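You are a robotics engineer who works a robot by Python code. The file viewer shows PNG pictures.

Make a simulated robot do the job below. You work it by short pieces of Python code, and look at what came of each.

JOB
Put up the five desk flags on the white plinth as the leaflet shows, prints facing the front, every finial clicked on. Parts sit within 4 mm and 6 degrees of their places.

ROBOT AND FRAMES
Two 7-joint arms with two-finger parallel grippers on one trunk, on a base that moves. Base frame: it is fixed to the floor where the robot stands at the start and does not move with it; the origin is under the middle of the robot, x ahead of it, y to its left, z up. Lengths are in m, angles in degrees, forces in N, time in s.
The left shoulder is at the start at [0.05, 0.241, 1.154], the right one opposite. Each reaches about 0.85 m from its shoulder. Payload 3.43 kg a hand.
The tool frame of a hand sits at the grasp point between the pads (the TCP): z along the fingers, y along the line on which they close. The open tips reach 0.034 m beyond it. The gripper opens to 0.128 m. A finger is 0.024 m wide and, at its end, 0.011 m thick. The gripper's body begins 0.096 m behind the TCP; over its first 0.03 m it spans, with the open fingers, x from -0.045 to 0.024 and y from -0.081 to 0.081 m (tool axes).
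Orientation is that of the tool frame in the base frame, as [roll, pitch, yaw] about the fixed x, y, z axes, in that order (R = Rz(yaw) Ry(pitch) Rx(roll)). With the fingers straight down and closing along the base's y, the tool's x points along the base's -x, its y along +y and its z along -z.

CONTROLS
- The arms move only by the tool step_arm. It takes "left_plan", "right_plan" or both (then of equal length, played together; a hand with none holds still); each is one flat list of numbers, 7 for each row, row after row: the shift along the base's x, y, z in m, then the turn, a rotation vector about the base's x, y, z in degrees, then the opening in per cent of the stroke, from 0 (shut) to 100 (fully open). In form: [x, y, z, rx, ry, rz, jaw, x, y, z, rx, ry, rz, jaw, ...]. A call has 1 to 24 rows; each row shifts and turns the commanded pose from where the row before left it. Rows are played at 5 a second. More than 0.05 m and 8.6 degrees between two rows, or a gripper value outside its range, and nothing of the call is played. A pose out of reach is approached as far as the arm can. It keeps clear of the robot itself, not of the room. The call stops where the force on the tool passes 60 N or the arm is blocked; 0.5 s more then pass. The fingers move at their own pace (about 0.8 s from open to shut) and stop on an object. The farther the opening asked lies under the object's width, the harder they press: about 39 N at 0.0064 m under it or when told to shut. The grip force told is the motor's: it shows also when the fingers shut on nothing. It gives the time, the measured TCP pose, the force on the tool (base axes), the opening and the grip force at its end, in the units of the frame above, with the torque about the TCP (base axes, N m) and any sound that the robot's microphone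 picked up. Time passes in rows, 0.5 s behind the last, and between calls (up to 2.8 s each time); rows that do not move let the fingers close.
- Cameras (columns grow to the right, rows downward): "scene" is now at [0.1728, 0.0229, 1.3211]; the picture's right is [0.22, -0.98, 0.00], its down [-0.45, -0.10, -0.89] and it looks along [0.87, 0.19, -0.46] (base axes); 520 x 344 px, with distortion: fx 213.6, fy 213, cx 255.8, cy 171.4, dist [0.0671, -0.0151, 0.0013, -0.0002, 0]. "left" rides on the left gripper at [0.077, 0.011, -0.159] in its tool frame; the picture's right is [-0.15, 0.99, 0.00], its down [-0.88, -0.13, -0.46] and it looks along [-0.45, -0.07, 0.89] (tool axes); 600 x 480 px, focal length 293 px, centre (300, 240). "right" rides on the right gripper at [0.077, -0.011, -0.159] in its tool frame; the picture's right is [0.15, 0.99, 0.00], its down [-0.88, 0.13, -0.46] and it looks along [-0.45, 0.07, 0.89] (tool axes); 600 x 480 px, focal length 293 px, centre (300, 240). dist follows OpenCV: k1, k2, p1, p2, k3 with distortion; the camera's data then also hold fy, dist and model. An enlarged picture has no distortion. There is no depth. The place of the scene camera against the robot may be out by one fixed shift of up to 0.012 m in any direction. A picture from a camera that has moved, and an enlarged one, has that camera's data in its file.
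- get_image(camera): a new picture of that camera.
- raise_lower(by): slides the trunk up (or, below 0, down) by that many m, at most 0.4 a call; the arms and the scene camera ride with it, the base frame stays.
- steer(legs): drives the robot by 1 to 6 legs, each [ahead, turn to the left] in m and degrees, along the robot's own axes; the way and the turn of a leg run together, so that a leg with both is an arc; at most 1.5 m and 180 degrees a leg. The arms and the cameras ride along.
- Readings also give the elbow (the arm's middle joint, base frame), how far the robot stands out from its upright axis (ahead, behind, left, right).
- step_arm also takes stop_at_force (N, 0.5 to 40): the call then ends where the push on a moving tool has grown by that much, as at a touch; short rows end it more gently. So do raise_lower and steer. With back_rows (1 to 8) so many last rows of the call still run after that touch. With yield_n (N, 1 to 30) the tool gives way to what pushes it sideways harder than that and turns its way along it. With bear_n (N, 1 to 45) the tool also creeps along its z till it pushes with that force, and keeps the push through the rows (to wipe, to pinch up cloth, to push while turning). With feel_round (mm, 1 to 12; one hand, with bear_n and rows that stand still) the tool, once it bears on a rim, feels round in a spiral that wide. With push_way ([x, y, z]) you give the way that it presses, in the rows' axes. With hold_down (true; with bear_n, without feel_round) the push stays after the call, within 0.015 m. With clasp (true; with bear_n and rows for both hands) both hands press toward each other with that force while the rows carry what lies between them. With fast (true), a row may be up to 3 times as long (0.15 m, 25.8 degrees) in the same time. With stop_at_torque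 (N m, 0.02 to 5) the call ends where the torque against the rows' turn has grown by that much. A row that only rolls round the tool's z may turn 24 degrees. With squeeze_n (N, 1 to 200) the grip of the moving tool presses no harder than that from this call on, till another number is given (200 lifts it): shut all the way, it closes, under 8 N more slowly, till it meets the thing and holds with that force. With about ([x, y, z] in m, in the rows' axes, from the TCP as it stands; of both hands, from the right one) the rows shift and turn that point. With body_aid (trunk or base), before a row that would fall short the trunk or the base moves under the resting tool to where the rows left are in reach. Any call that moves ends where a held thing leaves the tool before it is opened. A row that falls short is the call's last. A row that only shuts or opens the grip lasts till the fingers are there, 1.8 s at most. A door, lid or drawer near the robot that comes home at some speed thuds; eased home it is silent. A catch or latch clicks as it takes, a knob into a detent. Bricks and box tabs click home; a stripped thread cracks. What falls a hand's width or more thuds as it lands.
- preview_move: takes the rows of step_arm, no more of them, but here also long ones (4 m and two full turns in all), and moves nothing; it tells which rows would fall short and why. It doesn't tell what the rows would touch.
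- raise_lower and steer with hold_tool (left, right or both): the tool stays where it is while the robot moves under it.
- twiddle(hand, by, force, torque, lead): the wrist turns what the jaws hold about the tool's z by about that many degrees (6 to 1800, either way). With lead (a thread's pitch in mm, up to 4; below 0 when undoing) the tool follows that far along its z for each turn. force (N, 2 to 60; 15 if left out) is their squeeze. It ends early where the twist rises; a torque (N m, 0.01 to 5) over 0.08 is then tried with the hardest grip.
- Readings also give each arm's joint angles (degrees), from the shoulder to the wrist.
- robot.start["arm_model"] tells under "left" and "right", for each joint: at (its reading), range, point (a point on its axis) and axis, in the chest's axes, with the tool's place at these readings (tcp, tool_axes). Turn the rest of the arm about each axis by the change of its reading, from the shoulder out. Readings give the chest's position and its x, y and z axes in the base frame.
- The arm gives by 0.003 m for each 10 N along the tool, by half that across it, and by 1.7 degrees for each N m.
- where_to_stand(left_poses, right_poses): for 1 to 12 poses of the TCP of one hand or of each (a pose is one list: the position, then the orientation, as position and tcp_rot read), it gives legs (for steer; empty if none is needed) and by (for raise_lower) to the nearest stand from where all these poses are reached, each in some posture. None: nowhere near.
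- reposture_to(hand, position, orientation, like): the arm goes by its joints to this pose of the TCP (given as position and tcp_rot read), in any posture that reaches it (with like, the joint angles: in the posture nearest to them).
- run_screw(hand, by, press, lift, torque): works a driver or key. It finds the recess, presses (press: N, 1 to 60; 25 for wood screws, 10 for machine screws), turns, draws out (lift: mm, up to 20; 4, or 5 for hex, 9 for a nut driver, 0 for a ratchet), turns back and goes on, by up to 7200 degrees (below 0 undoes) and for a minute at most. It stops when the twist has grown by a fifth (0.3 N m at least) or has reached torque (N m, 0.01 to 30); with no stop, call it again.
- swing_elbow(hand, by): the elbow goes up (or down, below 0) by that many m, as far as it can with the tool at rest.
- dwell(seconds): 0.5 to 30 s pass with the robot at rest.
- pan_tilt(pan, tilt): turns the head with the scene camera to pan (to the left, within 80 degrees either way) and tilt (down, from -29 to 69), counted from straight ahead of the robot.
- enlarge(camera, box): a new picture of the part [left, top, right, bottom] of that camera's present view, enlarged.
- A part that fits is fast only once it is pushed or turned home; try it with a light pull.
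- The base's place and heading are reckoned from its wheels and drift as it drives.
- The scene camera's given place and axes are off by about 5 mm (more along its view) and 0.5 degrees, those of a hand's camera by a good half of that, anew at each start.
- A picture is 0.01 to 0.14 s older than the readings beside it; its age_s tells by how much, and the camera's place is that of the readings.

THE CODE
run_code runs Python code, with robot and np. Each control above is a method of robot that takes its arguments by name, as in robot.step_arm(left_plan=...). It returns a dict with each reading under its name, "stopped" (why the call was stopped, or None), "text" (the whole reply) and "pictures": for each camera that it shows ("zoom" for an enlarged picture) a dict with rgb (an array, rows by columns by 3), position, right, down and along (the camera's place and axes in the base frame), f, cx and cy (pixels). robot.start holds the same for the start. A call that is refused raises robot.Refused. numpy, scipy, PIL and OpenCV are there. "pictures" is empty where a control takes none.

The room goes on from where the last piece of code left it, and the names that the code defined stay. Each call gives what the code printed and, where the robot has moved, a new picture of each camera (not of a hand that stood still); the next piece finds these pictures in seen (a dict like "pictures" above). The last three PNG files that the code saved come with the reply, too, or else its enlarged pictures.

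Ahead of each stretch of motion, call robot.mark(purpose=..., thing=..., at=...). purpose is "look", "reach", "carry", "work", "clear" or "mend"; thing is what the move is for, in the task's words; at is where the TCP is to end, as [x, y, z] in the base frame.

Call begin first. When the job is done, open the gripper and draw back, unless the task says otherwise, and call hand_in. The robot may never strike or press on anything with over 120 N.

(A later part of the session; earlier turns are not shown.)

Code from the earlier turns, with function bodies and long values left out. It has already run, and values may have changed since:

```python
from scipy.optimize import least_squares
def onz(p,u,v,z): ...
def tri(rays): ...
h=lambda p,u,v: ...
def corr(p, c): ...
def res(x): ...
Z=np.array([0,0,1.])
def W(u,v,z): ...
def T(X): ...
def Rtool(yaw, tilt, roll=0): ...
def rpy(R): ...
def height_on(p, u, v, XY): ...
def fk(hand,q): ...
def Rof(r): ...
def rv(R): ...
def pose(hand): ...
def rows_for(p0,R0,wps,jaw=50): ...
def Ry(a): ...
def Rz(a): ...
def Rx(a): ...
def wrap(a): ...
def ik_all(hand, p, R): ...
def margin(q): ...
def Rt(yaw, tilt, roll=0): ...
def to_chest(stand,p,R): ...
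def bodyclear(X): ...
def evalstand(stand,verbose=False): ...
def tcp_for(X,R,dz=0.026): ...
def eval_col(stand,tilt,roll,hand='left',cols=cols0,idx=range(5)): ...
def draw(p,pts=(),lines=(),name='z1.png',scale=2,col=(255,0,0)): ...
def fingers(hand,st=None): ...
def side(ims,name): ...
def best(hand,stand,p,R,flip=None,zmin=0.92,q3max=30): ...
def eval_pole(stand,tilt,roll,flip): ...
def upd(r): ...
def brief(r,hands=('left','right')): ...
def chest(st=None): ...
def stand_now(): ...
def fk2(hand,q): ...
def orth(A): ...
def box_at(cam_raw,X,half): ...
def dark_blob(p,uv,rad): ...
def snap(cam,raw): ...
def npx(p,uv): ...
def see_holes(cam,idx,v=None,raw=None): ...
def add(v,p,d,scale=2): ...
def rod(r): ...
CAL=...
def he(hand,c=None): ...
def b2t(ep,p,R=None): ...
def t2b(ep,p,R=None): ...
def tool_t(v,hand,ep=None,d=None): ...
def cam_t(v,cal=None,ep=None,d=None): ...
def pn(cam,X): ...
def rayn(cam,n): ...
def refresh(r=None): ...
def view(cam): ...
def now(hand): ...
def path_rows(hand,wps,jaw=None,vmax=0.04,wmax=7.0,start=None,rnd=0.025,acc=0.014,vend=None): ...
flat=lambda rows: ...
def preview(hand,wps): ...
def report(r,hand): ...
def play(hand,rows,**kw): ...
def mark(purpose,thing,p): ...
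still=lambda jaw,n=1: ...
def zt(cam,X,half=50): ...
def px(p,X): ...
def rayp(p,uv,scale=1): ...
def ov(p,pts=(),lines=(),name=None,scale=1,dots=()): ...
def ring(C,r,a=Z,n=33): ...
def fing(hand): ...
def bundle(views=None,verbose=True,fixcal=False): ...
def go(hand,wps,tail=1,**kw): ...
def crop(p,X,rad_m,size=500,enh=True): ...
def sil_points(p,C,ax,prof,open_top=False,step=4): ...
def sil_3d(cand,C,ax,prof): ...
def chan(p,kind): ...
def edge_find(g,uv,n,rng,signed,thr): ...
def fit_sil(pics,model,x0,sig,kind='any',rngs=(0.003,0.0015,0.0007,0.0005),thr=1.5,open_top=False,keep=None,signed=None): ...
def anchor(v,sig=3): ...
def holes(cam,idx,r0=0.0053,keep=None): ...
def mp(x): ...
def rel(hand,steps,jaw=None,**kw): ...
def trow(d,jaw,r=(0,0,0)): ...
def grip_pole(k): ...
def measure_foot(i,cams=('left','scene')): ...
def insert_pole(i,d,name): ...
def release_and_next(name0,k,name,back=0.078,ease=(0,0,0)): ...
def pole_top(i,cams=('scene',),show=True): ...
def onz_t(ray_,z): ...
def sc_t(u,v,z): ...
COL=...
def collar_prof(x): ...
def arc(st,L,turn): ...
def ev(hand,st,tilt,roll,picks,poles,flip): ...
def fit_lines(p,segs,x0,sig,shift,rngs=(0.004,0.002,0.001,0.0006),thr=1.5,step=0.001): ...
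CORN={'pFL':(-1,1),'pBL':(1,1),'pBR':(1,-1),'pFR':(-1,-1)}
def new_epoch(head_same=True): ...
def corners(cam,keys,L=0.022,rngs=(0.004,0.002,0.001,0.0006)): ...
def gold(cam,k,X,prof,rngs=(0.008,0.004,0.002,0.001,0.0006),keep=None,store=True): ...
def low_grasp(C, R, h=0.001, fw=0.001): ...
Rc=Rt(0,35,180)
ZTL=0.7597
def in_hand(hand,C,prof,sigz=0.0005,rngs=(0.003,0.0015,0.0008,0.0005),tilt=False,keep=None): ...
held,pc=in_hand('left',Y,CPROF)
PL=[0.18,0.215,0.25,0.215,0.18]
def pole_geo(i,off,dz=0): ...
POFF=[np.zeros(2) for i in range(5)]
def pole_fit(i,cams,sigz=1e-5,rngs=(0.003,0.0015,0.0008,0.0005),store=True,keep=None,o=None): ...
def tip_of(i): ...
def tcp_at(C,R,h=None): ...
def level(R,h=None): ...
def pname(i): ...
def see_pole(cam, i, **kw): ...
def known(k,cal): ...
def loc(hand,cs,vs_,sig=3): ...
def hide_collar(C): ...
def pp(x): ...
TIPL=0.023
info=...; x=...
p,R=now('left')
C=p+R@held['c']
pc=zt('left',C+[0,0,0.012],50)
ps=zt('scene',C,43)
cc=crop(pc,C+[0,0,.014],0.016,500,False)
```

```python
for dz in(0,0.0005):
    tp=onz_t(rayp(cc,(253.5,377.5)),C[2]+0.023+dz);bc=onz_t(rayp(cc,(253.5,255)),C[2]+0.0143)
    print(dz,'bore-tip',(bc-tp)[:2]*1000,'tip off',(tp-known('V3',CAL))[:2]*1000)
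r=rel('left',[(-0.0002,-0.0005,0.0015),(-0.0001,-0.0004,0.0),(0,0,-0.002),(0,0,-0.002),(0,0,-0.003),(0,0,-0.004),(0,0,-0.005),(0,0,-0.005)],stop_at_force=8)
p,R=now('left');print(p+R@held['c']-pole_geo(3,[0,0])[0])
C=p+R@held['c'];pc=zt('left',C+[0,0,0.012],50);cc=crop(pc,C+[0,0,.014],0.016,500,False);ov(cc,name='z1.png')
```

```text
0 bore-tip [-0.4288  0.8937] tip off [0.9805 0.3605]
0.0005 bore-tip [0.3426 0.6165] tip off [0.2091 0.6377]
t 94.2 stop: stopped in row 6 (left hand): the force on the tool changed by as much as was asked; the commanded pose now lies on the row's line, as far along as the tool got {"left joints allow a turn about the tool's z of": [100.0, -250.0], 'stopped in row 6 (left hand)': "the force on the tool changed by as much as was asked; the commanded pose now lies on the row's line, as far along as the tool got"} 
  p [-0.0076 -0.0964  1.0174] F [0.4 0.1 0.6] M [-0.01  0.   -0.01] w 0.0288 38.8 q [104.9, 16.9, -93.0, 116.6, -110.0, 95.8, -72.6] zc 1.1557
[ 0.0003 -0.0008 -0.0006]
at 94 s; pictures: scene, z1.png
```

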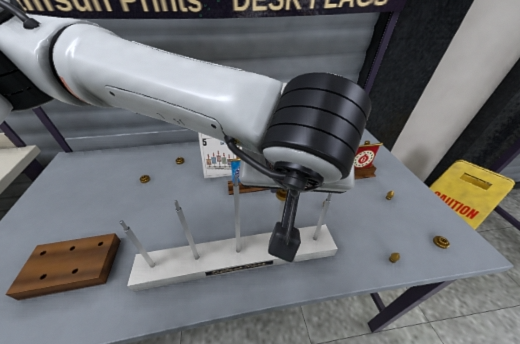

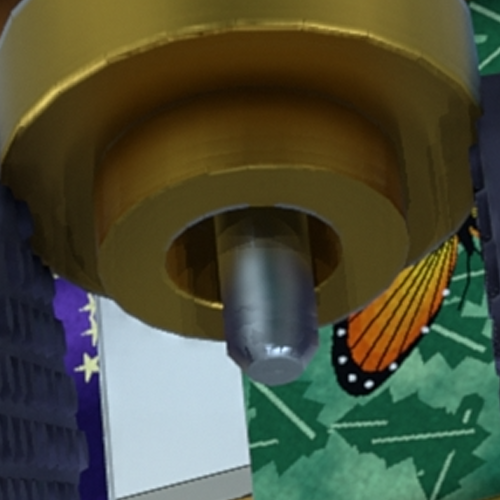

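```python
def fit_curves(pics,curves,x0,sig,rngs=(0.0008,0.0005,0.0004),thr=2.0):
    """curves(x,p)-> list of (n,3) polylines"""
    x=np.array(x0,float);x0=x.copy();gs=[chan(p,'any') for p in pics]
    for rg in rngs:
        data=[]
        for p,g in zip(pics,gs):
            cs=curves(x,p);c=cam_t(p['v']);mm=p['f']/((cs[0][0]-c[0])@c[1][:,2]);uv=[px(p,L) for L in cs]
            d=np.vstack([np.gradient(u,axis=0) for u in uv]);uv=np.vstack(uv);d/=np.linalg.norm(d,axis=1)[:,None];n=np.c_[d[:,1],-d[:,0]]
            t,ok=edge_find(g,uv,n,max(2.5,rg*mm),0,thr);data.append((p,c,uv+t[:,None]*n,n,ok,mm))
        def f(y,raw=False):
            r=[] if raw else [(y-x0)/np.array(sig)]
            for p,c,tg,n,ok,mm in data:
                e=((pn(c,np.vstack(curves(y,p)))*p['f']+[p['cx'],p['cy']]-tg)*n).sum(1)[ok]/mm
                if raw: r.append((int(ok.sum()),len(ok),round(float(np.median(np.abs(e)))*1000,3)))
                else: e=e/max(rg*.2,0.0001);r.append(np.sign(e)*np.sqrt(np.log1p(e*e)))
            return r if raw else np.concatenate(r)
        x=least_squares(f,x,x_scale=np.minimum(sig,0.001),max_nfev=30).x
    for p,c,tg,n,ok,mm in data: p['dots']=np.vstack(curves(x,p))[ok]
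    return x,f(x,True)
def arc3(C,r,ax,p,a0,a1,n=None):
    # angles from the side facing the camera
    e1=cam_t(p['v'])[0]-C;e1=e1-(e1@ax)*ax;e1/=np.linalg.norm(e1);e2=np.cross(ax,e1);t=np.radians(np.linspace(a0,a1,n or max(6,int(abs(a1-a0)/5))))
    return C+r*(np.cos(t)[:,None]*e1+np.sin(t)[:,None]*e2)
def unit(v): return np.array(v)/np.linalg.norm(v)
def col_curves(C,ax,p,h1=0.008,H=0.014,rb=0.010,ri=0.0056,R_=0.016):
    return [arc3(C,R_,ax,p,-85,-25),arc3(C,R_,ax,p,25,85),arc3(C+h1*ax,R_,ax,p,-85,85),arc3(C+H*ax,rb,ax,p,-150,150),arc3(C+H*ax,ri,ax,p,-120,120),arc3(C+h1*ax,rb,ax,p,-60,60)]
x,info=fit_curves([pc],lambda x,p:col_curves(C+x[:3],unit([x[3],x[4],1]),p,*x[5:]),[0,0,0,0,0,0.0083,0.0143,0.010,0.0056],[.002,.002,.002,.03,.03,.001,.001,.0005,.0005])
print(x*1000,info,R.T@(C+x[:3]-p))
ov(crop(pc,C+[0,0,.008],0.02,800,False),dots=pc['dots'],name='z1.png')
```

```text
[ 0.8912 -0.1832 -1.3041  4.9633  4.4281  9.156  15.2746 10.077   5.6918] [(173, 190, 0.033)] [ 0.0141 -0.0003  0.0359]
at 94 s; pictures: z1.png
```

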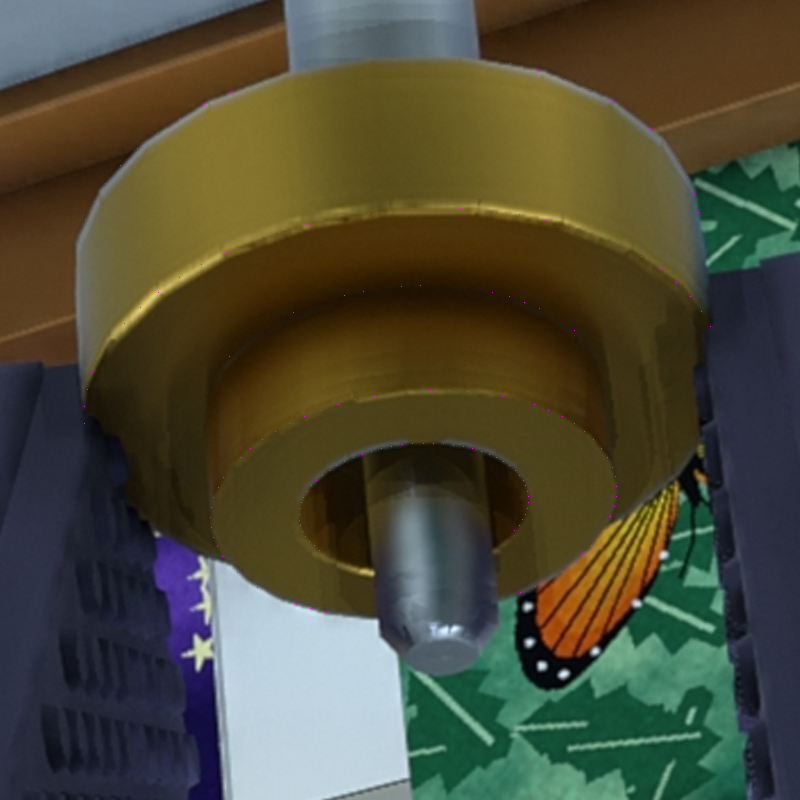

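```python
CPROF=[(0,0.0159),(0.009,0.0159),(0.00901,0.00995),(0.015,0.00995)]
CD=(0.009,0.015,0.00995,0.0056,0.0159)
def collar_fit(hand,C,sig=0.002):
    p,R=now(hand);pc=zt(hand,C+[0,0,0.012],50);ax0=R@held['ax']
    x,info=fit_curves([pc],lambda x,p:col_curves(C+x[:3],unit(ax0+[x[3],x[4],0]),p,*CD),[0,0,0,0,0],[sig,sig,sig,.03,.03],rngs=(0.0015,0.0008,0.0005,0.0004))
    print('collar fit',(x*1000).round(2),info,R.T@(C+x[:3]-p));return C+x[:3],unit(ax0+[x[3],x[4],0]),pc
def tip_fit(pc,i,z,guess):
    # flat top and chamfer of the tip at height z
    def cv_(x,p):
        Tp=np.r_[guess[:2]+x[:2],z]
        return [arc3(Tp,0.0018,Z,p,95,265),arc3(Tp,0.0018,Z,p,-60,60)]+[np.linspace(arc3(Tp-[0,0,0.0018],0.003,Z,p,a,a,2)[0],arc3(Tp-[0,0,0.006],0.003,Z,p,a,a,2)[0],14) for a in(-90,90)]
    d0=pc.get('dots');x,info=fit_curves([pc],cv_,[0,0],[.003,.003],rngs=(0.0012,0.0007,0.0004));print('tip fit',info)
    if d0 is not None: pc['dots']=np.vstack([d0,pc['dots']])
    return np.r_[guess[:2]+x[:2],z]
loc('left',['pFR','pBR'],[4]);p,R=now('left')
C,ax,pc=collar_fit('left',p+R@held['c']);print('C-V3',C-known('V3',CAL))
cc=crop(pc,p+R@held['c']+[0,0,.014],0.016,500,False)
tp=tip_fit(pc,3,C[2]+0.023,onz_t(rayp(cc,(275,370)),C[2]+0.023));print('tip-V3',tp-known('V3',CAL),'C-tip',C-tp)
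ov(crop(pc,C+[0,0,.014],0.016,500,False),[tp],dots=pc['dots'],name='z1.png')
```

```text
left pFR [0.45 0.13] (38, 38, 0.01) True
left pBR [0.49 0.07] (30, 38, 0.01) True
pole 4 ['left'] off mm [ 0.01 -0.13] dz -0.0 [(287, 0.03)]
d [-0.   0.4  0.1] [-0.09  0.13 -0.03]
collar fit [-0.62  0.35  0.07  6.56  3.79] [(170, 190, 0.034)] [ 0.0146 -0.0001  0.0338]
C-V3 [-0.0004 -0.     -0.0004]
tip fit [(86, 86, 0.05)]
tip-V3 [0.0008 0.0004 0.0226] C-tip [-0.0012 -0.0004 -0.023 ]
at 94 s; pictures: z1.png
```

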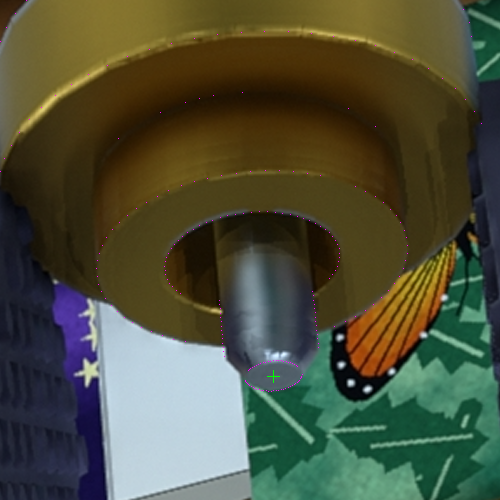

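```python
held['c']=np.array([0.0145,-0.0001,0.034])
def hover_check(hand,i,cs,vs_,show=True):
    loc(hand,cs,vs_);p,R=now(hand)
    C,ax,pc=collar_fit(hand,p+R@held['c'],sig=0.0006);T0=tip_of(i)
    tp=tip_fit(pc,i,T0[2],T0);S=pole_geo(i,POFF[i])[0]
    print('C-shoulder',((C-S)*1000).round(2),'tip off',((tp-T0)*1000).round(2),'C-tip',((C-tp)*1000).round(2))
    if show: ov(crop(pc,C+[0,0,.014],0.016,400,False),[tp],dots=pc['dots'],name='z1.png')
    return C-S,tp-T0
r=rel('left',[(0.0004,0.0003,0.001),(0.0004,0.0002,0.001),(0,0,0)])
d,to=hover_check('left',3,['pFR','pBR'],[4])
```

```text
t 94.9 stop: None {"left joints allow a turn about the tool's z of": [100.0, -250.0]} 
  p [-0.0074 -0.0954  1.0184] F [ 0.9  1.  -0.2] M [0.02 0.   0.01] w 0.0288 39.2 q [105.0, 17.1, -92.9, 116.8, -109.9, 95.9, -72.7] zc 1.1558
left pFR [0.45 0.37] (38, 38, 0.01) True
left pBR [0.5  0.26] (29, 38, 0.02) True
pole 4 ['left'] off mm [-0.04 -0.07] dz -0.0 [(296, 0.04)]
d [ 0.1  0.4 -0. ] [-0.14  0.16 -0.03]
collar fit [-0.27  0.1   0.14  5.02  1.96] [(170, 190, 0.034)] [ 0.0147 -0.0001  0.0337]
tip fit [(86, 86, 0.063)]
C-shoulder [-0.27  1.09  0.58] tip off [0.08 0.49 0.  ] C-tip [ -0.35   0.6  -22.42]
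at 95 s; pictures: scene, z1.png
```

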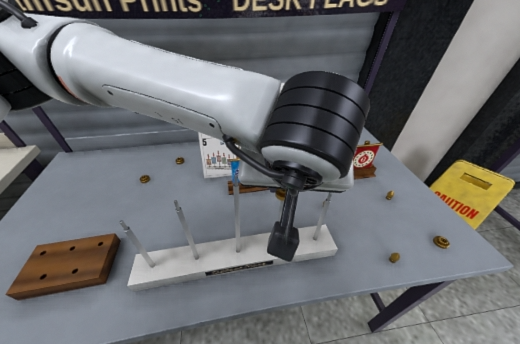

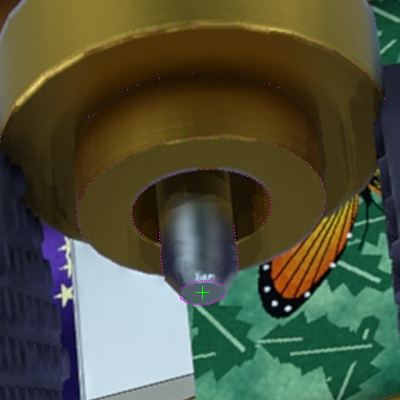

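```python
r=rel('left',[(0.0003,-0.0001,-0.001),(0,0,-0.001),(0,0,-0.002),(0,0,-0.002),(0,0,-0.004),(0,0,-0.005),(0,0,-0.005)],stop_at_force=5)
p,R=now('left');print(p+R@held['c']-pole_geo(3,[0,0])[0])
if r['stopped']: d,to=hover_check('left',3,['pFR','pBR'],[4])
```

```text
t 96.7 stop: None {"left joints allow a turn about the tool's z of": [100.0, -250.0]} 
  p [-0.007  -0.0964  0.997 ] F [ 0.3 -0.2 -0.7] M [ 0.01 -0.02  0.  ] w 0.0288 38.7 q [103.0, 16.7, -95.1, 117.1, -112.6, 94.7, -71.3] zc 1.1558
[ 0.0004 -0.0003 -0.0209]
at 97 s; pictures: scene, left
```

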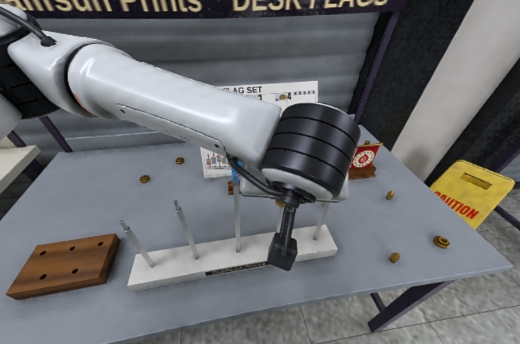

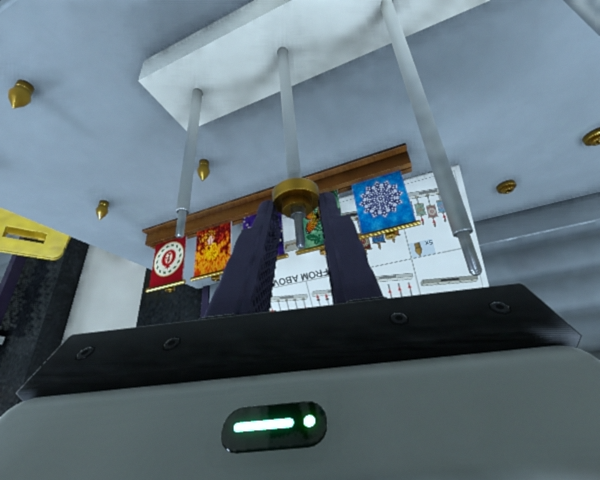

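```python
p,R=now('left');X=known('h3',CAL)
r=go('left',[(tcp_at(X+[0,0,0.018],R),R)],vmax=0.02,acc=0.007,vend=0.005)
def low_check(hand,i,cs):
    loc(hand,cs,[]);p,R=now(hand);C,ax,pc=collar_fit(hand,p+R@held['c'],sig=0.0006);X=known('h%d'%i,CAL)
    print('C-hole',((C-X)*1000).round(2),ax);ov(crop(pc,C,0.03,400,False),[X],dots=pc['dots'],name='z1.png');return C-X
d=low_check('left',3,['pFR','pBR'])
```

```text
t 99.1 stop: None {"left joints allow a turn about the tool's z of": [130.0, -270.0]} 
  p [-0.0078 -0.0968  0.8529] F [0.1 0.5 1.2] M [ 0.02 -0.01  0.03] w 0.0288 39.0 q [88.9, 13.5, -110.2, 113.7, -132.1, 86.4, -62.9] zc 1.1558
  rows 11 err mm [-0.4 -0.8  1.9] deg [-0.11 -0.01 -0.09]
left pFR [-1.63  1.27] (38, 38, 0.02) True
left pBR [-1.81  1.08] (25, 38, 0.02) False
d [ 0.9 -0.1  0.8] [-0.02 -0.    0.02]
collar fit [-0.02 -0.05 -0.09  6.78  4.29] [(169, 190, 0.039)] [ 0.0146 -0.0001  0.0341]
C-hole [ 0.42 -0.98 20.64] [0.0019 0.0062 1.    ]
at 99 s; pictures: scene, left, z1.png
```

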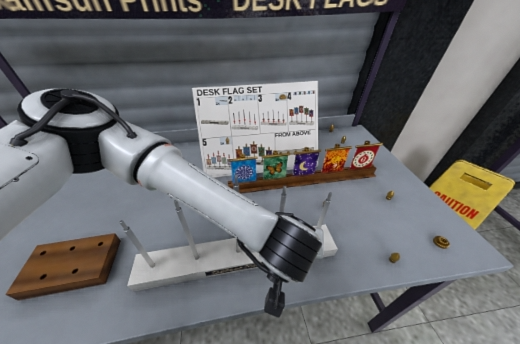

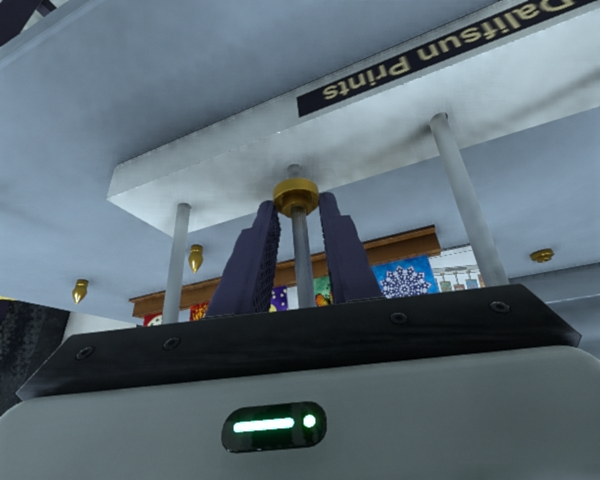

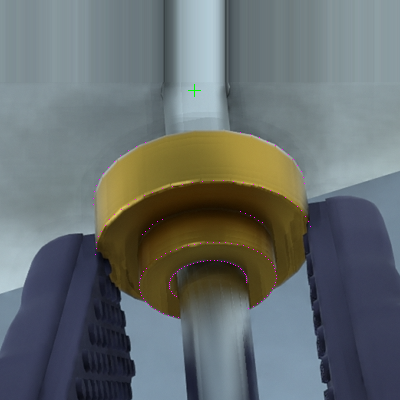

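```python
def set_down(hand,d):
    h=d[2]-0.0008;n=int(np.ceil(h/0.005))
    return rel(hand,[(-d[0]*0.8,-d[1]*0.8,-h/n)]+[(0,0,-h/n)]*(n-1),stop_at_force=3)
r=set_down('left',d)
p,R=now('left');print(p+R@held['c']-X)
COL['c1']=np.array([0.3378,0.2924,ZTL]);g=low_grasp(COL['c1'],Rc,h=0.0012,fw=0.003)
mark('clear','collar',p+[-0.01,0,0.26])
r=play('left',still(42,2)+path_rows('left',[(p+[-0.012,0.003,0.255],R,42)],vmax=0.045,vend=0.035))
mark('reach','collar',g)
wps=[((0.03,-0.02,1.11),Rc,42),((0.17,0.2,1.08),Rc),(g+[-0.02,0,0.08],Rc),(g+[0,0,0.012],Rc)]
t=preview('left',wps);print(t)
if 'every' in t:
    r=go('left',wps,vmax=0.045,acc=0.03,rnd=0.05,vend=0.006)
    Y,pc=gold('left','c1',COL['c1'],CPROF,store=False)
b=zt('scene',[0,-0.05,0.9],80)
ov(b,[known('V%d'%i,CAL) for i in range(5)],name='z1.png',scale=1.5)
```

```text
t 100.4 stop: None {"left joints allow a turn about the tool's z of": [130.0, -260.0]} 
  p [-0.0078 -0.0952  0.8334] F [-0.8 -0.1 -0.4] M [ 0.01  0.02 -0.01] w 0.0288 39.4 q [86.9, 13.1, -112.1, 112.5, -134.6, 85.3, -61.9] zc 1.1558
[-0.0004  0.0008  0.0004]
t 103.5 stop: None {"left joints allow a turn about the tool's z of": [90.0, -250.0]} 
  p [-0.0192 -0.0908  1.0873] F [-0.4  0.2  0.1] M [ 0.01 -0.02  0.03] w 0.054 0.1 q [112.9, 17.3, -86.8, 114.9, -99.8, 99.3, -75.9] zc 1.1555
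every row is in reach
t 107.3 stop: None {"left joints allow a turn about the tool's z of": [60.0, -310.0]} 
  p [0.3229 0.2926 0.8078] F [-0.1  0.4  0.5] M [ 0.03 -0.04 -0.04] w 0.054 0.1 q [85.1, 62.9, -112.6, 76.3, -118.7, 38.8, -121.8] zc 1.1556
  rows 18 err mm [-2.   0.2  0.3] deg [ 0.09 -0.03  0.08]
left c1 [0.3369 0.2917 0.7597] [(197, 0.11)]
at 107 s; pictures: scene, left, z1.png
```

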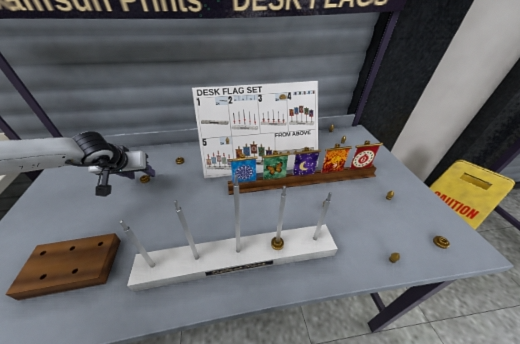

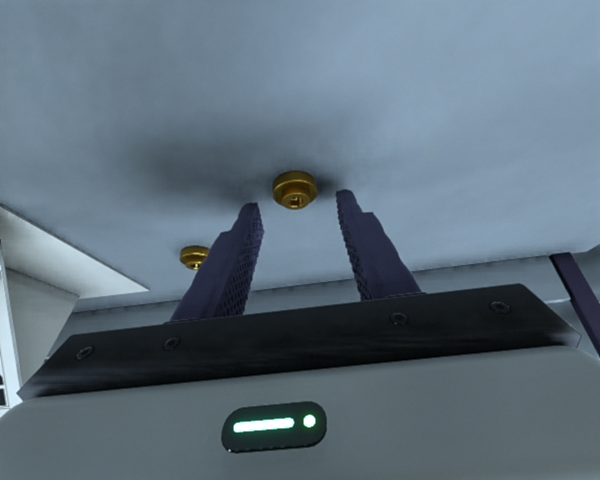

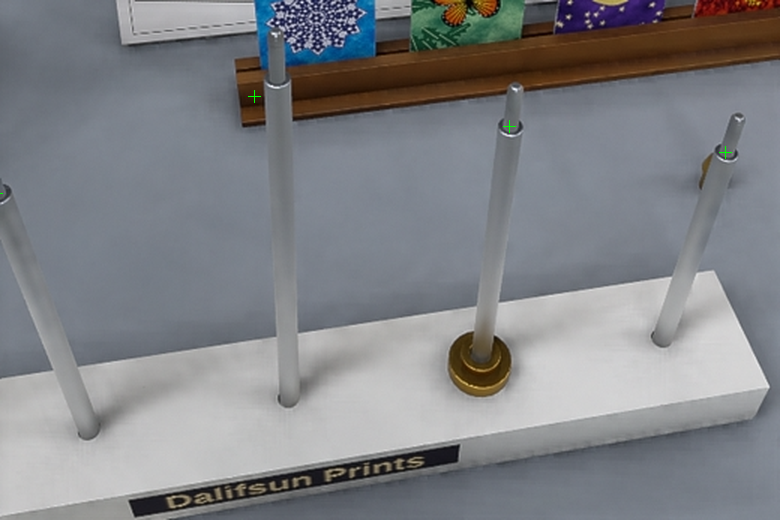

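```python
def grab_collar(hand,Y,R,fw=0.0025,h=0.0012):
    global held
    g=low_grasp(Y,R,h=h,fw=fw);p,_=now(hand);d=g-p
    r=rel(hand,[(d[0]*.7,d[1]*.7,d[2]*.4),(d[0]*.3,d[1]*.3,d[2]*.35),(0,0,d[2]*.25)],stop_at_force=3)
    if r['stopped']: r=rel(hand,[(0,0,0.001)])
    r=play(hand,still(0,1));p,R=now(hand);held=dict(c=R.T@(Y-p),ax=R.T@Z)
    pc=zt(hand,Y+[0,0,0.012],50)
    x,info=fit_sil([pc],lambda x:(Y+x,Z,CPROF),[0,0,0],[.004,.004,.0003],kind='gold',rngs=(0.003,0.0015,0.0008),thr=2)
    C,ax,pc=collar_fit(hand,Y+x,sig=0.002);held=dict(c=R.T@(C-p),ax=R.T@Z);print(C-Y,held)
    return pc
pc=grab_collar('left',Y,Rc)
corners('scene',['pFL','pFR']);anchor(view('scene'),1);S,pics=pole_fit(2,['scene'],store=False)
side([ov(pc,[],fing('left'),dots=pc['dots'])],'z1.png')
p,R=now('left');Rp=level(Rz(np.radians(5))@R);tg=tcp_at(tip_of(2)+[0,0,0.014],Rp)
wps=[(p+[-0.005,0,0.05],R),((0.22,0.22,1.12),R),((0.03,0.02,1.135),Rp),(tg,Rp)]
print(preview('left',wps+[(tcp_at(known('h2',CAL),Rp),Rp)]))
```

```text
t 108.4 stop: None {"left joints allow a turn about the tool's z of": [60.0, -310.0]} 
  p [0.3243 0.2914 0.7959] F [0.3 0.5 0.3] M [-0.02 -0.02  0.02] w 0.054 0.0 q [83.5, 61.7, -112.7, 74.6, -119.1, 37.3, -121.0] zc 1.1556
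t 109.7 stop: None {'left_mean force': [0.07, -0.29, 0.12], 'right_mean force': [-0.09, -0.05, 0.19], "left joints allow a turn about the tool's z of": [60.0, -310.0]} 
  p [0.3242 0.2913 0.795 ] F [-0.1 -1.  -0.4] M [ 0.02 -0.01 -0.02] w 0.0307 38.9 q [83.4, 61.6, -112.7, 74.5, -119.1, 37.3, -121.0] zc 1.1556
collar fit [-1.72  0.17  1.13 10.16  0.29] [(177, 190, 0.049)] [0.0106 0.     0.0359]
[-0.0008 -0.0003 -0.0002] {'c': array([0.0106, 0.    , 0.0359]), 'ax': array([-0.573 ,  0.0016, -0.8195])}
scene pFL [ 0.02 -0.03] (38, 38, 0.02) True
scene pFR [ 0.06 -0.05] (38, 38, 0.03) True
pole 2 ['scene'] off mm [ 8.38 -9.02] dz 0.0 [(228, 0.07)]
every row is in reach
at 110 s; pictures: scene, left, z1.png
```

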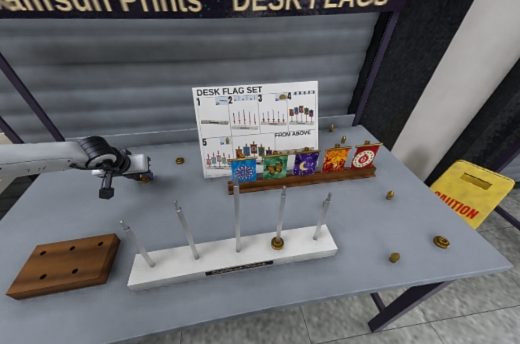

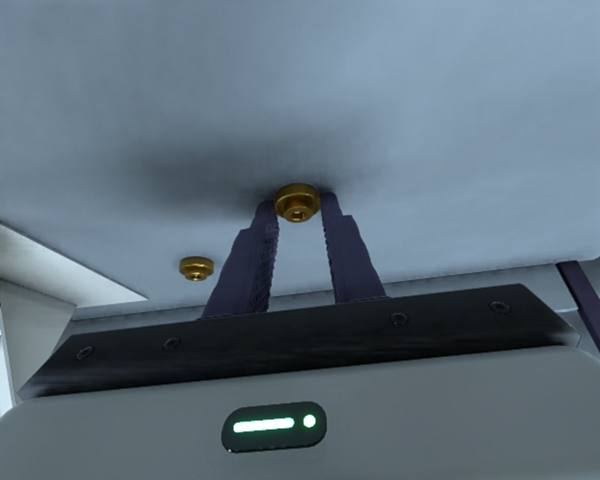

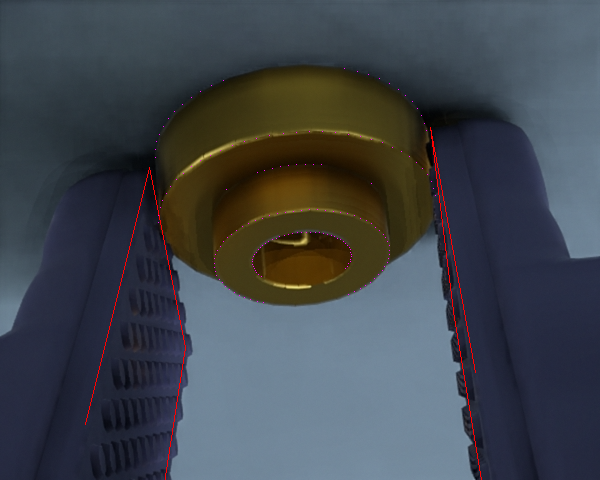

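```python
POFF[2]=np.array([0.007,-0.009]);tg=tcp_at(tip_of(2)+[0,0,0.014],Rp);wps[-1]=(tg,Rp)
mark('carry','collar',tcp_at(known('h2',CAL),Rp))
r=go('left',wps,vmax=0.045,rnd=0.05,vend=0.006)
p,R=now('left');print(p+R@held['c']-tip_of(2))
```

```text
t 113.9 stop: None {"left joints allow a turn about the tool's z of": [110.0, -230.0]} 
  p [-0.001  -0.0138  1.0884] F [-0.4 -0.2 -0.2] M [0.02 0.   0.01] w 0.0307 38.7 q [124.3, 23.5, -97.7, 119.2, -89.4, 98.8, -60.3] zc 1.1558
  rows 20 err mm [ 3.1 -2.8 -0.8] deg [-0.11  0.07 -0.19]
[ 0.0031 -0.0029  0.0131]
at 114 s; pictures: scene, left
```

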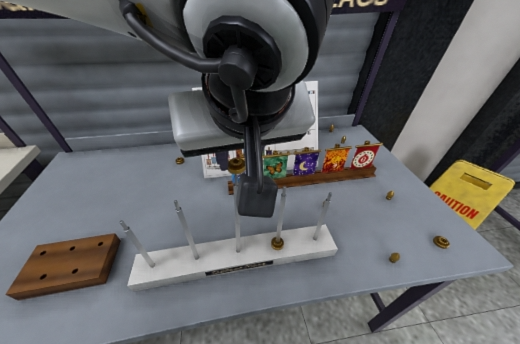

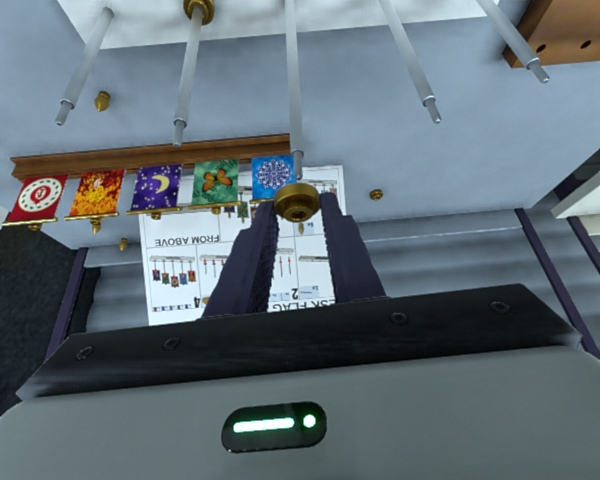

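```python
loc('left',['pBR'],[0,1,3,4])
v=view('left');print({k:((pn(cam_t(v),known(k,CAL))-n)*250).round(2) for k,n in v['obs'].items() if known(k,CAL) is not None})
p,R=now('left');C,ax,pc=collar_fit('left',p+R@held['c'],sig=0.0006)
S,pics=pole_fit(2,['left'],keep=hide_collar(C),store=False)
S2_,pics2=pole_fit(2,['left','scene'],keep=hide_collar(C),store=False,sigz=0.001)
print('C-tip',C-tip_of(2))
side([ov(crop(q,S+[0,0,.015],0.03,450,False),[S],dots=q['dots']) for q in pics2],'z1.png')
```

```text
left pBR [-0.79  0.55] (30, 38, 0.02) True
pole 0 ['left'] off mm [-1.31 -0.5 ] dz -0.0 [(279, 0.05)]
pole 1 ['left'] off mm [-1.28 -0.59] dz -0.0 [(273, 0.05)]
pole 3 ['left'] off mm [-0.98  0.16] dz -0.0 [(270, 0.04)]
pole 4 ['left'] off mm [-1.2   0.24] dz -0.0 [(277, 0.07)]
d [0.8 0.3 0.5] [-0.05  0.02 -0.06]
{'pBR': array([-0.13, -0.02]), 'V0': array([-0.04,  0.06]), 'V1': array([0.13, 0.01]), 'V3': array([-0.23, -0.17]), 'V4': array([0.23, 0.13])}
collar fit [ 0.01 -0.06 -0.01  5.79  5.71] [(174, 190, 0.039)] [ 0.0106 -0.      0.0359]
pole 2 ['left'] off mm [ 7.95 -8.88] dz -0.0 [(293, 0.05)]
pole 2 ['left', 'scene'] off mm [ 7.35 -8.91] dz 0.55 [(294, 0.05), (166, 0.14)]
C-tip [ 0.0039 -0.0027  0.0136]
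at 114 s; pictures: z1.png
```

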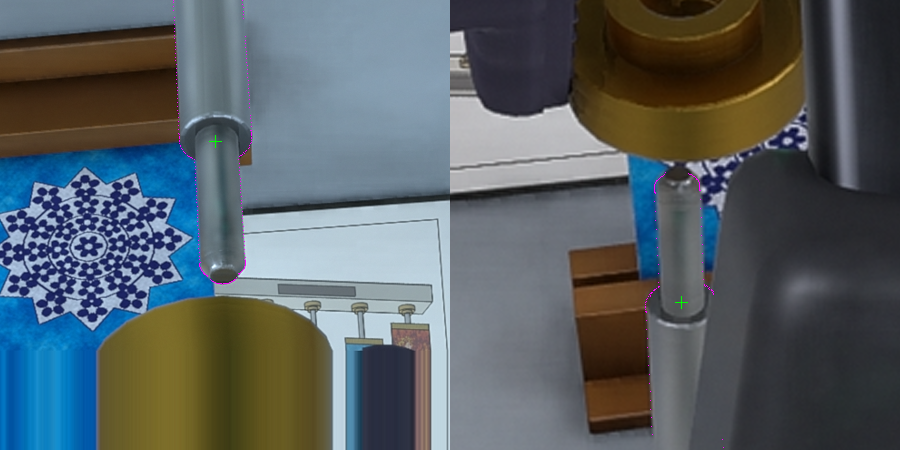

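```python
POFF[2]=np.array([0.0076,-0.0089])
def to_hover(hand,i,C,gap=0.0025):
    S=pole_geo(i,POFF[i])[0];Tp=tip_of(i);d=Tp-C;e=S-Tp
    h1=min(-d[2]-0.003,0.012);rest=-(d[2]+e[2]+gap)-h1;n=int(np.ceil(rest/0.005))
    return rel(hand,[(d[0]*.6,d[1]*.6,-h1*.4),(d[0]*.4,d[1]*.4,-h1*.6)]+[(e[0]/n,e[1]/n,-rest/n)]*n+[(0,0,0)],stop_at_force=3)
mark('work','collar down the long pole',tcp_at(known('h2',CAL),R))
r=to_hover('left',2,C)
d,to=hover_check('left',2,['pBR'],[0,1,3,4])
```

```text
t 115.9 stop: None {"left joints allow a turn about the tool's z of": [110.0, -230.0]} 
  p [-0.0064 -0.0081  1.0558] F [ 0.1 -0.2 -0.9] M [-0.02  0.03 -0.03] w 0.0307 39.1 q [121.5, 23.5, -100.1, 123.2, -92.8, 97.2, -55.9] zc 1.1558
left pBR [-0.44  0.73] (28, 38, 0.02) False
pole 0 ['left'] off mm [-0.98 -0.06] dz -0.0 [(296, 0.05)]
pole 1 ['left'] off mm [-1.01 -0.2 ] dz -0.0 [(300, 0.05)]
pole 3 ['left'] off mm [-0.67  0.37] dz -0.0 [(298, 0.03)]
pole 4 ['left'] off mm [-0.94  0.37] dz -0.0 [(291, 0.06)]
d [ 0.2 -0.2  0.3] [ 0.01 -0.26 -0.01]
collar fit [ 0.02 -0.03 -0.    3.56  4.06] [(181, 190, 0.037)] [ 0.0106 -0.      0.0359]
tip fit [(83, 86, 0.081)]
C-shoulder [-1.77  1.61  3.77] tip off [-1.51 -0.03  0.  ] C-tip [ -0.96   2.45 -19.21]
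at 116 s; pictures: scene, left, z1.png
```

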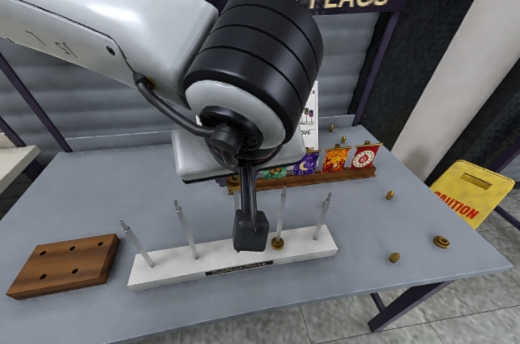

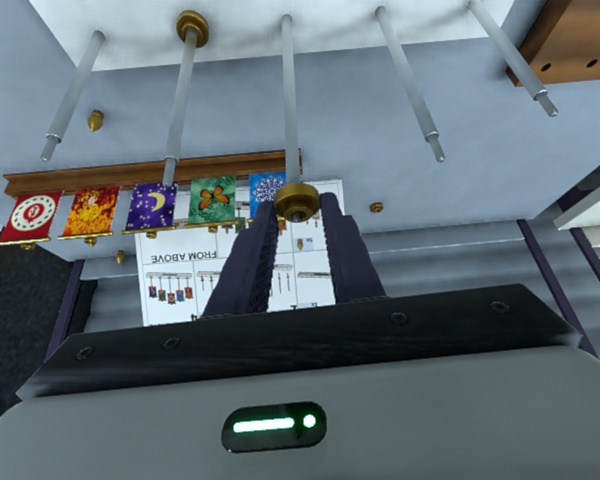

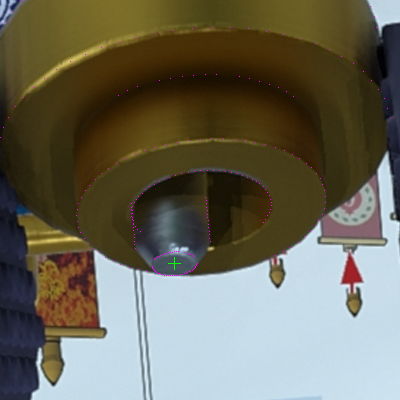

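```python
def corners(cam,keys,L=0.022,rngs=(0.004,0.002,0.001,0.0006)):
    v=view(cam);out=[]
    for k in keys:
        X=known(k,CAL);su,sv=CORN[k];p=zt(cam,X,50 if cam!='scene' else 43)
        x,info=fit_lines(p,[(X-[su*0.002,0,0],X-[su*L,0,0]),(X-[0,sv*0.002,0],X-[0,sv*L,0])],[0,0],[0.005,0.005],lambda x,P:P+[x[0],x[1],0],rngs=rngs)
        good=info[0]>0.62*info[1] and info[2]<0.1 and np.abs(x).max()<rngs[0];print(cam,k,(x*1000).round(2),info,good);out.append(p)
        if good: v['obs'][k]=pn(cam_t(v),X+[x[0],x[1],0])
    return out
view('left')['d']=np.zeros(6)
d,to=hover_check('left',2,['pBR','pBL'],[0,1,3,4])
v=view('left');print({k:((pn(cam_t(v),known(k,CAL))-n)*250).round(2) for k,n in v['obs'].items() if known(k,CAL) is not None})
```

```text
left pBR [-0.43  0.73] (27, 38, 0.02) True
left pBL [-0.27 -0.42] (30, 38, 0.03) True
pole 0 ['left'] off mm [-0.98 -0.06] dz -0.0 [(296, 0.05)]
pole 1 ['left'] off mm [-1.01 -0.2 ] dz -0.0 [(300, 0.05)]
pole 3 ['left'] off mm [-0.67  0.37] dz -0.0 [(298, 0.04)]
pole 4 ['left'] off mm [-0.94  0.37] dz -0.0 [(289, 0.06)]
d [ 0.9 -0.2  0.4] [0.01 0.16 0.  ]
collar fit [ 0.04 -0.03 -0.01  3.97  4.31] [(174, 190, 0.036)] [ 0.0106 -0.      0.0359]
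tip fit [(83, 86, 0.073)]
C-shoulder [-1.36  1.59  3.77] tip off [-0.99 -0.05  0.  ] C-tip [ -1.07   2.46 -19.21]
{'V0': array([-0.24,  0.13]), 'V1': array([ 0.18, -0.02]), 'V3': array([-0.16, -0.26]), 'V4': array([0.2 , 0.09]), 'pBR': array([-0.25,  0.16]), 'pBL': array([ 0.27, -0.03])}
at 116 s; pictures: z1.png
```

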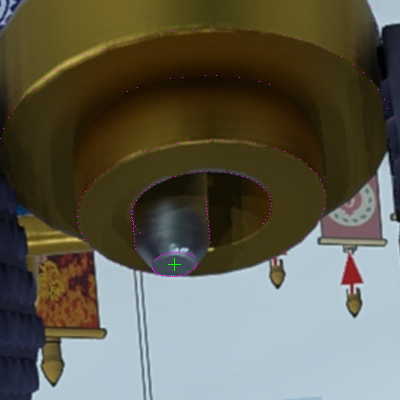

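```python
r=rel('left',[(0.0005,-0.0009,-0.0013),(0.0004,-0.0008,-0.0012),(0,0,0)])
d,to=hover_check('left',2,['pBR','pBL'],[0,1,3,4]);print('C-shoulder now',(d-to*0.916)*1000)
```

```text
t 116.6 stop: None {"left joints allow a turn about the tool's z of": [110.0, -230.0]} 
  p [-0.0053 -0.0099  1.0532] F [-0.6 -0.7 -0.6] M [-0.02 -0.    0.02] w 0.0307 38.8 q [121.2, 23.2, -100.4, 123.0, -93.3, 97.0, -55.7] zc 1.1557
left pBR [0.45 0.28] (29, 38, 0.01) True
left pBL [ 0.46 -0.73] (31, 38, 0.02) True
pole 0 ['left'] off mm [-0.5 -0.3] dz -0.0 [(295, 0.06)]
pole 1 ['left'] off mm [-0.5  -0.39] dz -0.0 [(300, 0.05)]
pole 3 ['left'] off mm [-0.01  0.08] dz -0.0 [(301, 0.05)]
pole 4 ['left'] off mm [-0.25 -0.02] dz -0.0 [(295, 0.07)]
d [ 0.5 -0.1  0.3] [0.04 0.24 0.  ]
collar fit [ 0.16 -0.01 -0.07  1.57  2.87] [(179, 190, 0.039)] [0.0105 0.     0.036 ]
tip fit [(86, 86, 0.04)]
C-shoulder [-0.53 -0.02  1.08] tip off [-1.4   0.16  0.  ] C-tip [  0.17   0.64 -21.9 ]
C-shoulder now [ 0.7485 -0.1605  1.0794]
at 117 s; pictures: scene, z1.png
```

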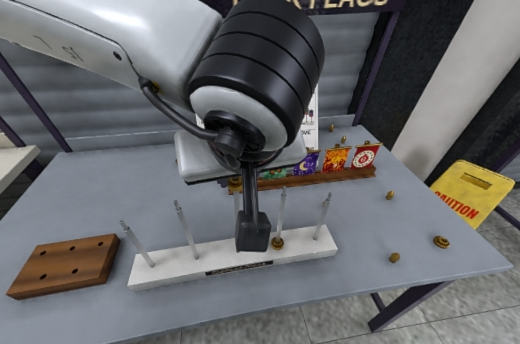

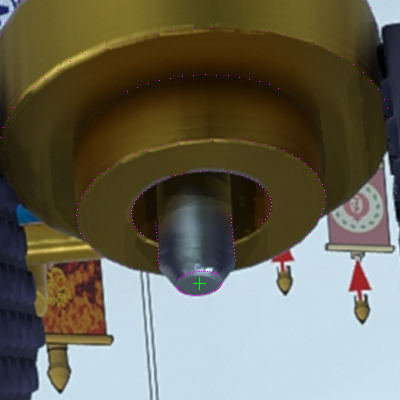

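```python
def past_shoulder(hand,i,c,lean=(0,0)):
    r=rel(hand,[(c[0],c[1],-0.0007),(0,0,-0.001),(0,0,-0.002),(0,0,-0.002)]+[(lean[0],lean[1],-0.005)]*3,stop_at_force=5)
    p,R=now(hand);print((p+R@held['c']-known('V%d'%i,CAL))*1000);return r
r=past_shoulder('left',2,(-0.0008,0.0001),(-0.001,0.001))
if r['stopped']: d,to=hover_check('left',2,['pBR','pBL'],[0,1,3,4])
```

```text
t 118.1 stop: stopped in row 5 (left hand): the force on the tool changed by as much as was asked; the commanded pose now lies on the row's line, as far along as the tool got {"left joints allow a turn about the tool's z of": [110.0, -230.0], 'stopped in row 5 (left hand)': "the force on the tool changed by as much as was asked; the commanded pose now lies on the row's line, as far along as the tool got"} 
  p [-0.0074 -0.0097  1.0509] F [-1.1  0.5  0.7] M [0.02 0.   0.  ] w 0.0307 39.2 q [121.0, 23.0, -100.5, 123.6, -93.7, 97.0, -54.9] zc 1.1557
[ 4.6125 -8.7345 -1.3656]
left pBR [-1.09  0.56] (30, 38, 0.03) True
left pBL [-0.34 -0.97] (31, 38, 0.03) True
pole 0 ['left'] off mm [-1.22 -0.71] dz -0.0 [(298, 0.05)]
pole 1 ['left'] off mm [-1.42 -0.73] dz -0.0 [(302, 0.05)]
pole 3 ['left'] off mm [-1.31  0.21] dz -0.0 [(304, 0.04)]
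pole 4 ['left'] off mm [-1.65  0.33] dz -0.0 [(294, 0.07)]
d [1.1 0.1 0.6] [0.01 0.17 0.07]
collar fit [-0.12 -0.06  0.07  5.42  5.44] [(180, 190, 0.041)] [ 0.0107 -0.      0.0357]
tip fit [(85, 86, 0.062)]
C-shoulder [-2.1   0.23 -0.69] tip off [-1.7  -0.16  0.  ] C-tip [ -1.1    1.21 -23.66]
at 118 s; pictures: scene, z1.png
```

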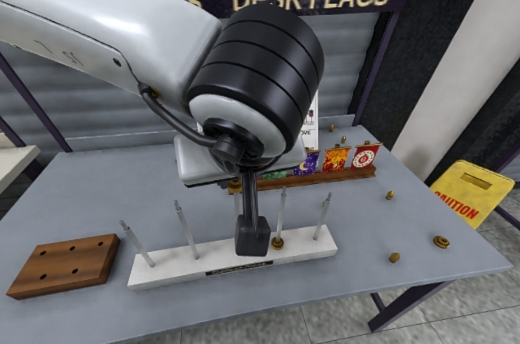

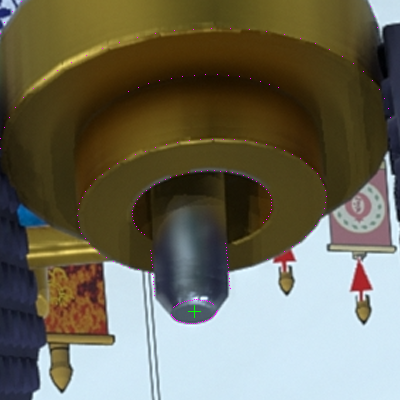

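```python
def hover_check(hand,i,cs,vs_,bias=-0.0004,show=True):
    loc(hand,cs,vs_);p,R=now(hand)
    C,ax,pc=collar_fit(hand,p+R@held['c'],sig=0.0006);T0=tip_of(i)
    tp=tip_fit(pc,i,T0[2]+bias,T0);S,a=pole_geo(i,(tp-known('V%d'%i,CAL))[:2]*PL[i]/(PL[i]+TIPL));S=S+[0,0,bias]
    print('C-shoulder',((C-S)*1000).round(2),'tip off',((tp-T0)*1000).round(2))
    if show: ov(crop(pc,C+[0,0,.014],0.016,300,False),[tp],dots=pc['dots'],name='z1.png')
    return C-S
import io,contextlib
def quiet(fn,*a,last=1,**k):
    b=io.StringIO()
    with contextlib.redirect_stdout(b): out=fn(*a,**k)
    L=b.getvalue().strip().split('\n');print('\n'.join([l for l in L[:-last] if 'False' in l or l.startswith('d ')]+L[-last:]));return out
r=rel('left',[(0.0007,-0.0002,0.001),(0.0006,-0.0001,0.001),(0,0,0)])
d=quiet(hover_check,'left',2,['pBR','pBL'],[0,1,3,4],bias=-0.0006,last=3)
```

```text
t 118.7 stop: None {"left joints allow a turn about the tool's z of": [110.0, -230.0]} 
  p [-0.0058 -0.0106  1.0536] F [ 0.   0.  -1.2] M [ 0.01 -0.    0.01] w 0.0307 38.9 q [121.1, 23.2, -100.2, 122.8, -93.1, 97.0, -55.9] zc 1.1558
d [ 0.7 -0.3  0.2] [0.03 0.17 0.02]
collar fit [-0.03 -0.05  0.03  3.21  4.16] [(182, 190, 0.042)] [ 0.0106 -0.      0.0358]
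tip fit [(86, 86, 0.047)]
C-shoulder [-0.77 -0.68  2.11] tip off [-0.38 -0.29 -0.6 ]
at 119 s; pictures: scene, z1.png
```

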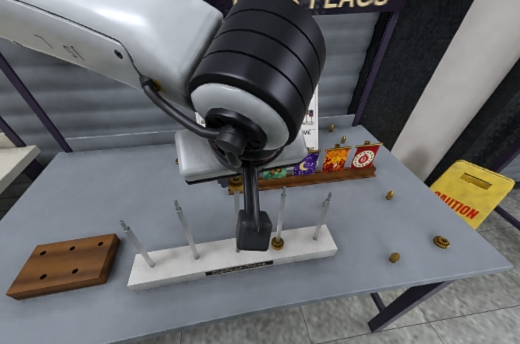

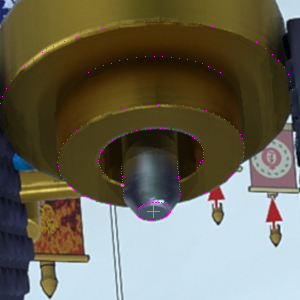

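```python
def past_shoulder(hand,i,d,k=1.0):
    h=max(d[2]-0.0008,0.0003)
    r=rel(hand,[(-d[0]*k,-d[1]*k,-h),(0,0,-0.001),(0,0,-0.002),(0,0,-0.002)]+[(0,0,-0.005)]*2,stop_at_force=5)
    p,R=now(hand);print((p+R@held['c']-known('V%d'%i,CAL))*1000);return r
r=past_shoulder('left',2,d*[1.1,0.9,1])
if r['stopped']: d=quiet(hover_check,'left',2,['pBR','pBL'],[0,1,3,4],bias=-0.0006,last=3)
```

```text
t 120.2 stop: stopped in row 5 (left hand): the force on the tool changed by as much as was asked; the commanded pose now lies on the row's line, as far along as the tool got {"left joints allow a turn about the tool's z of": [110.0, -230.0], 'stopped in row 5 (left hand)': "the force on the tool changed by as much as was asked; the commanded pose now lies on the row's line, as far along as the tool got"} 
  p [-0.0043 -0.0106  1.0518] F [-0.5 -0.7  0.8] M [-0.01 -0.04 -0.02] w 0.0307 38.9 q [120.8, 23.3, -100.4, 122.8, -93.6, 96.9, -56.0] zc 1.1557
[ 7.4906 -9.5814 -0.56  ]
d [0.8 0.1 0.2] [0.02 0.21 0.09]
collar fit [-0.11 -0.07  0.08  4.03  6.12] [(180, 190, 0.042)] [ 0.0107 -0.      0.0358]
tip fit [(86, 86, 0.042)]
C-shoulder [ 1.31 -0.99  0.31] tip off [-0.95  0.42 -0.6 ]
at 120 s; pictures: scene, z1.png
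```

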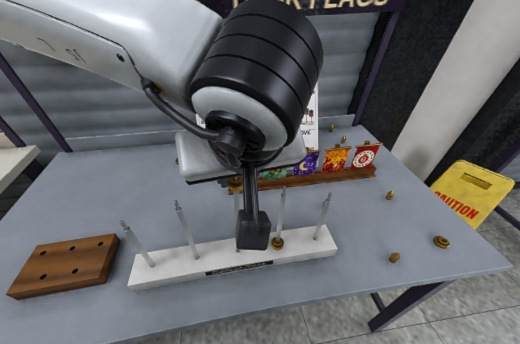

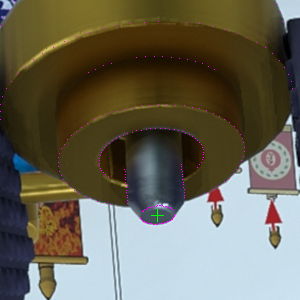

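```python
r=rel('left',[(-0.0004,0.0003,0.0008),(-0.0003,0.0002,0.0004),(0,0,0)])
d=quiet(hover_check,'left',2,['pBR','pBL'],[0,1,3,4],bias=-0.0004,last=3)
```

```text
t 121.3 stop: None {"left joints allow a turn about the tool's z of": [110.0, -230.0]} 
  p [-0.0051 -0.0095  1.0528] F [-0.4 -0.4 -0.1] M [-0.    0.03  0.  ] w 0.0307 39.1 q [120.9, 23.4, -100.2, 123.0, -93.4, 97.1, -55.9] zc 1.1558
d [ 0.8 -0.  -0. ] [0.   0.22 0.04]
collar fit [-0.05 -0.08  0.06  3.37  6.3 ] [(184, 190, 0.045)] [ 0.0106 -0.      0.0358]
tip fit [(86, 86, 0.053)]
C-shoulder [-1.04  0.52  0.9 ] tip off [ 0.78 -0.25 -0.4 ]
at 121 s; pictures: scene, z1.png
```

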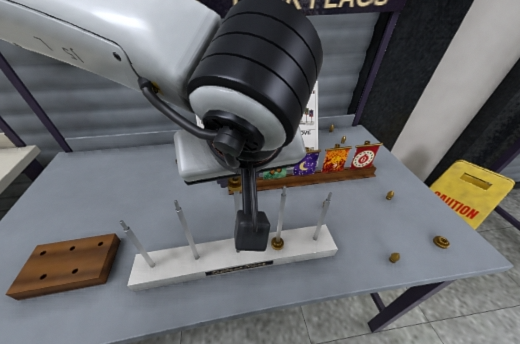

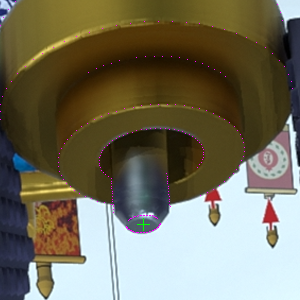

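```python
r=rel('left',[(0.0006,-0.0001,-0.0006)]+[(0.0003,-0.0003,-0.0006)]*5+[(0,0,-0.002),(0,0,-0.003),(0,0,-0.005),(0,0,-0.005)],stop_at_force=5)
p,R=now('left');print((p+R@held['c']-known('V2',CAL))*1000)
if r['stopped']: d=quiet(hover_check,'left',2,['pBR','pBL'],[0,1,3,4],bias=-0.0004,last=3)
```

```text
t 123.7 stop: None {"left joints allow a turn about the tool's z of": [110.0, -230.0]} 
  p [-0.0024 -0.0116  1.0335] F [0.2 1.  0.9] M [ 0.03 -0.01 -0.01] w 0.0307 39.2 q [118.8, 22.8, -102.1, 123.3, -96.1, 95.9, -54.6] zc 1.1558
[  9.2419 -10.52   -18.8608]
at 124 s; pictures: scene, left
```

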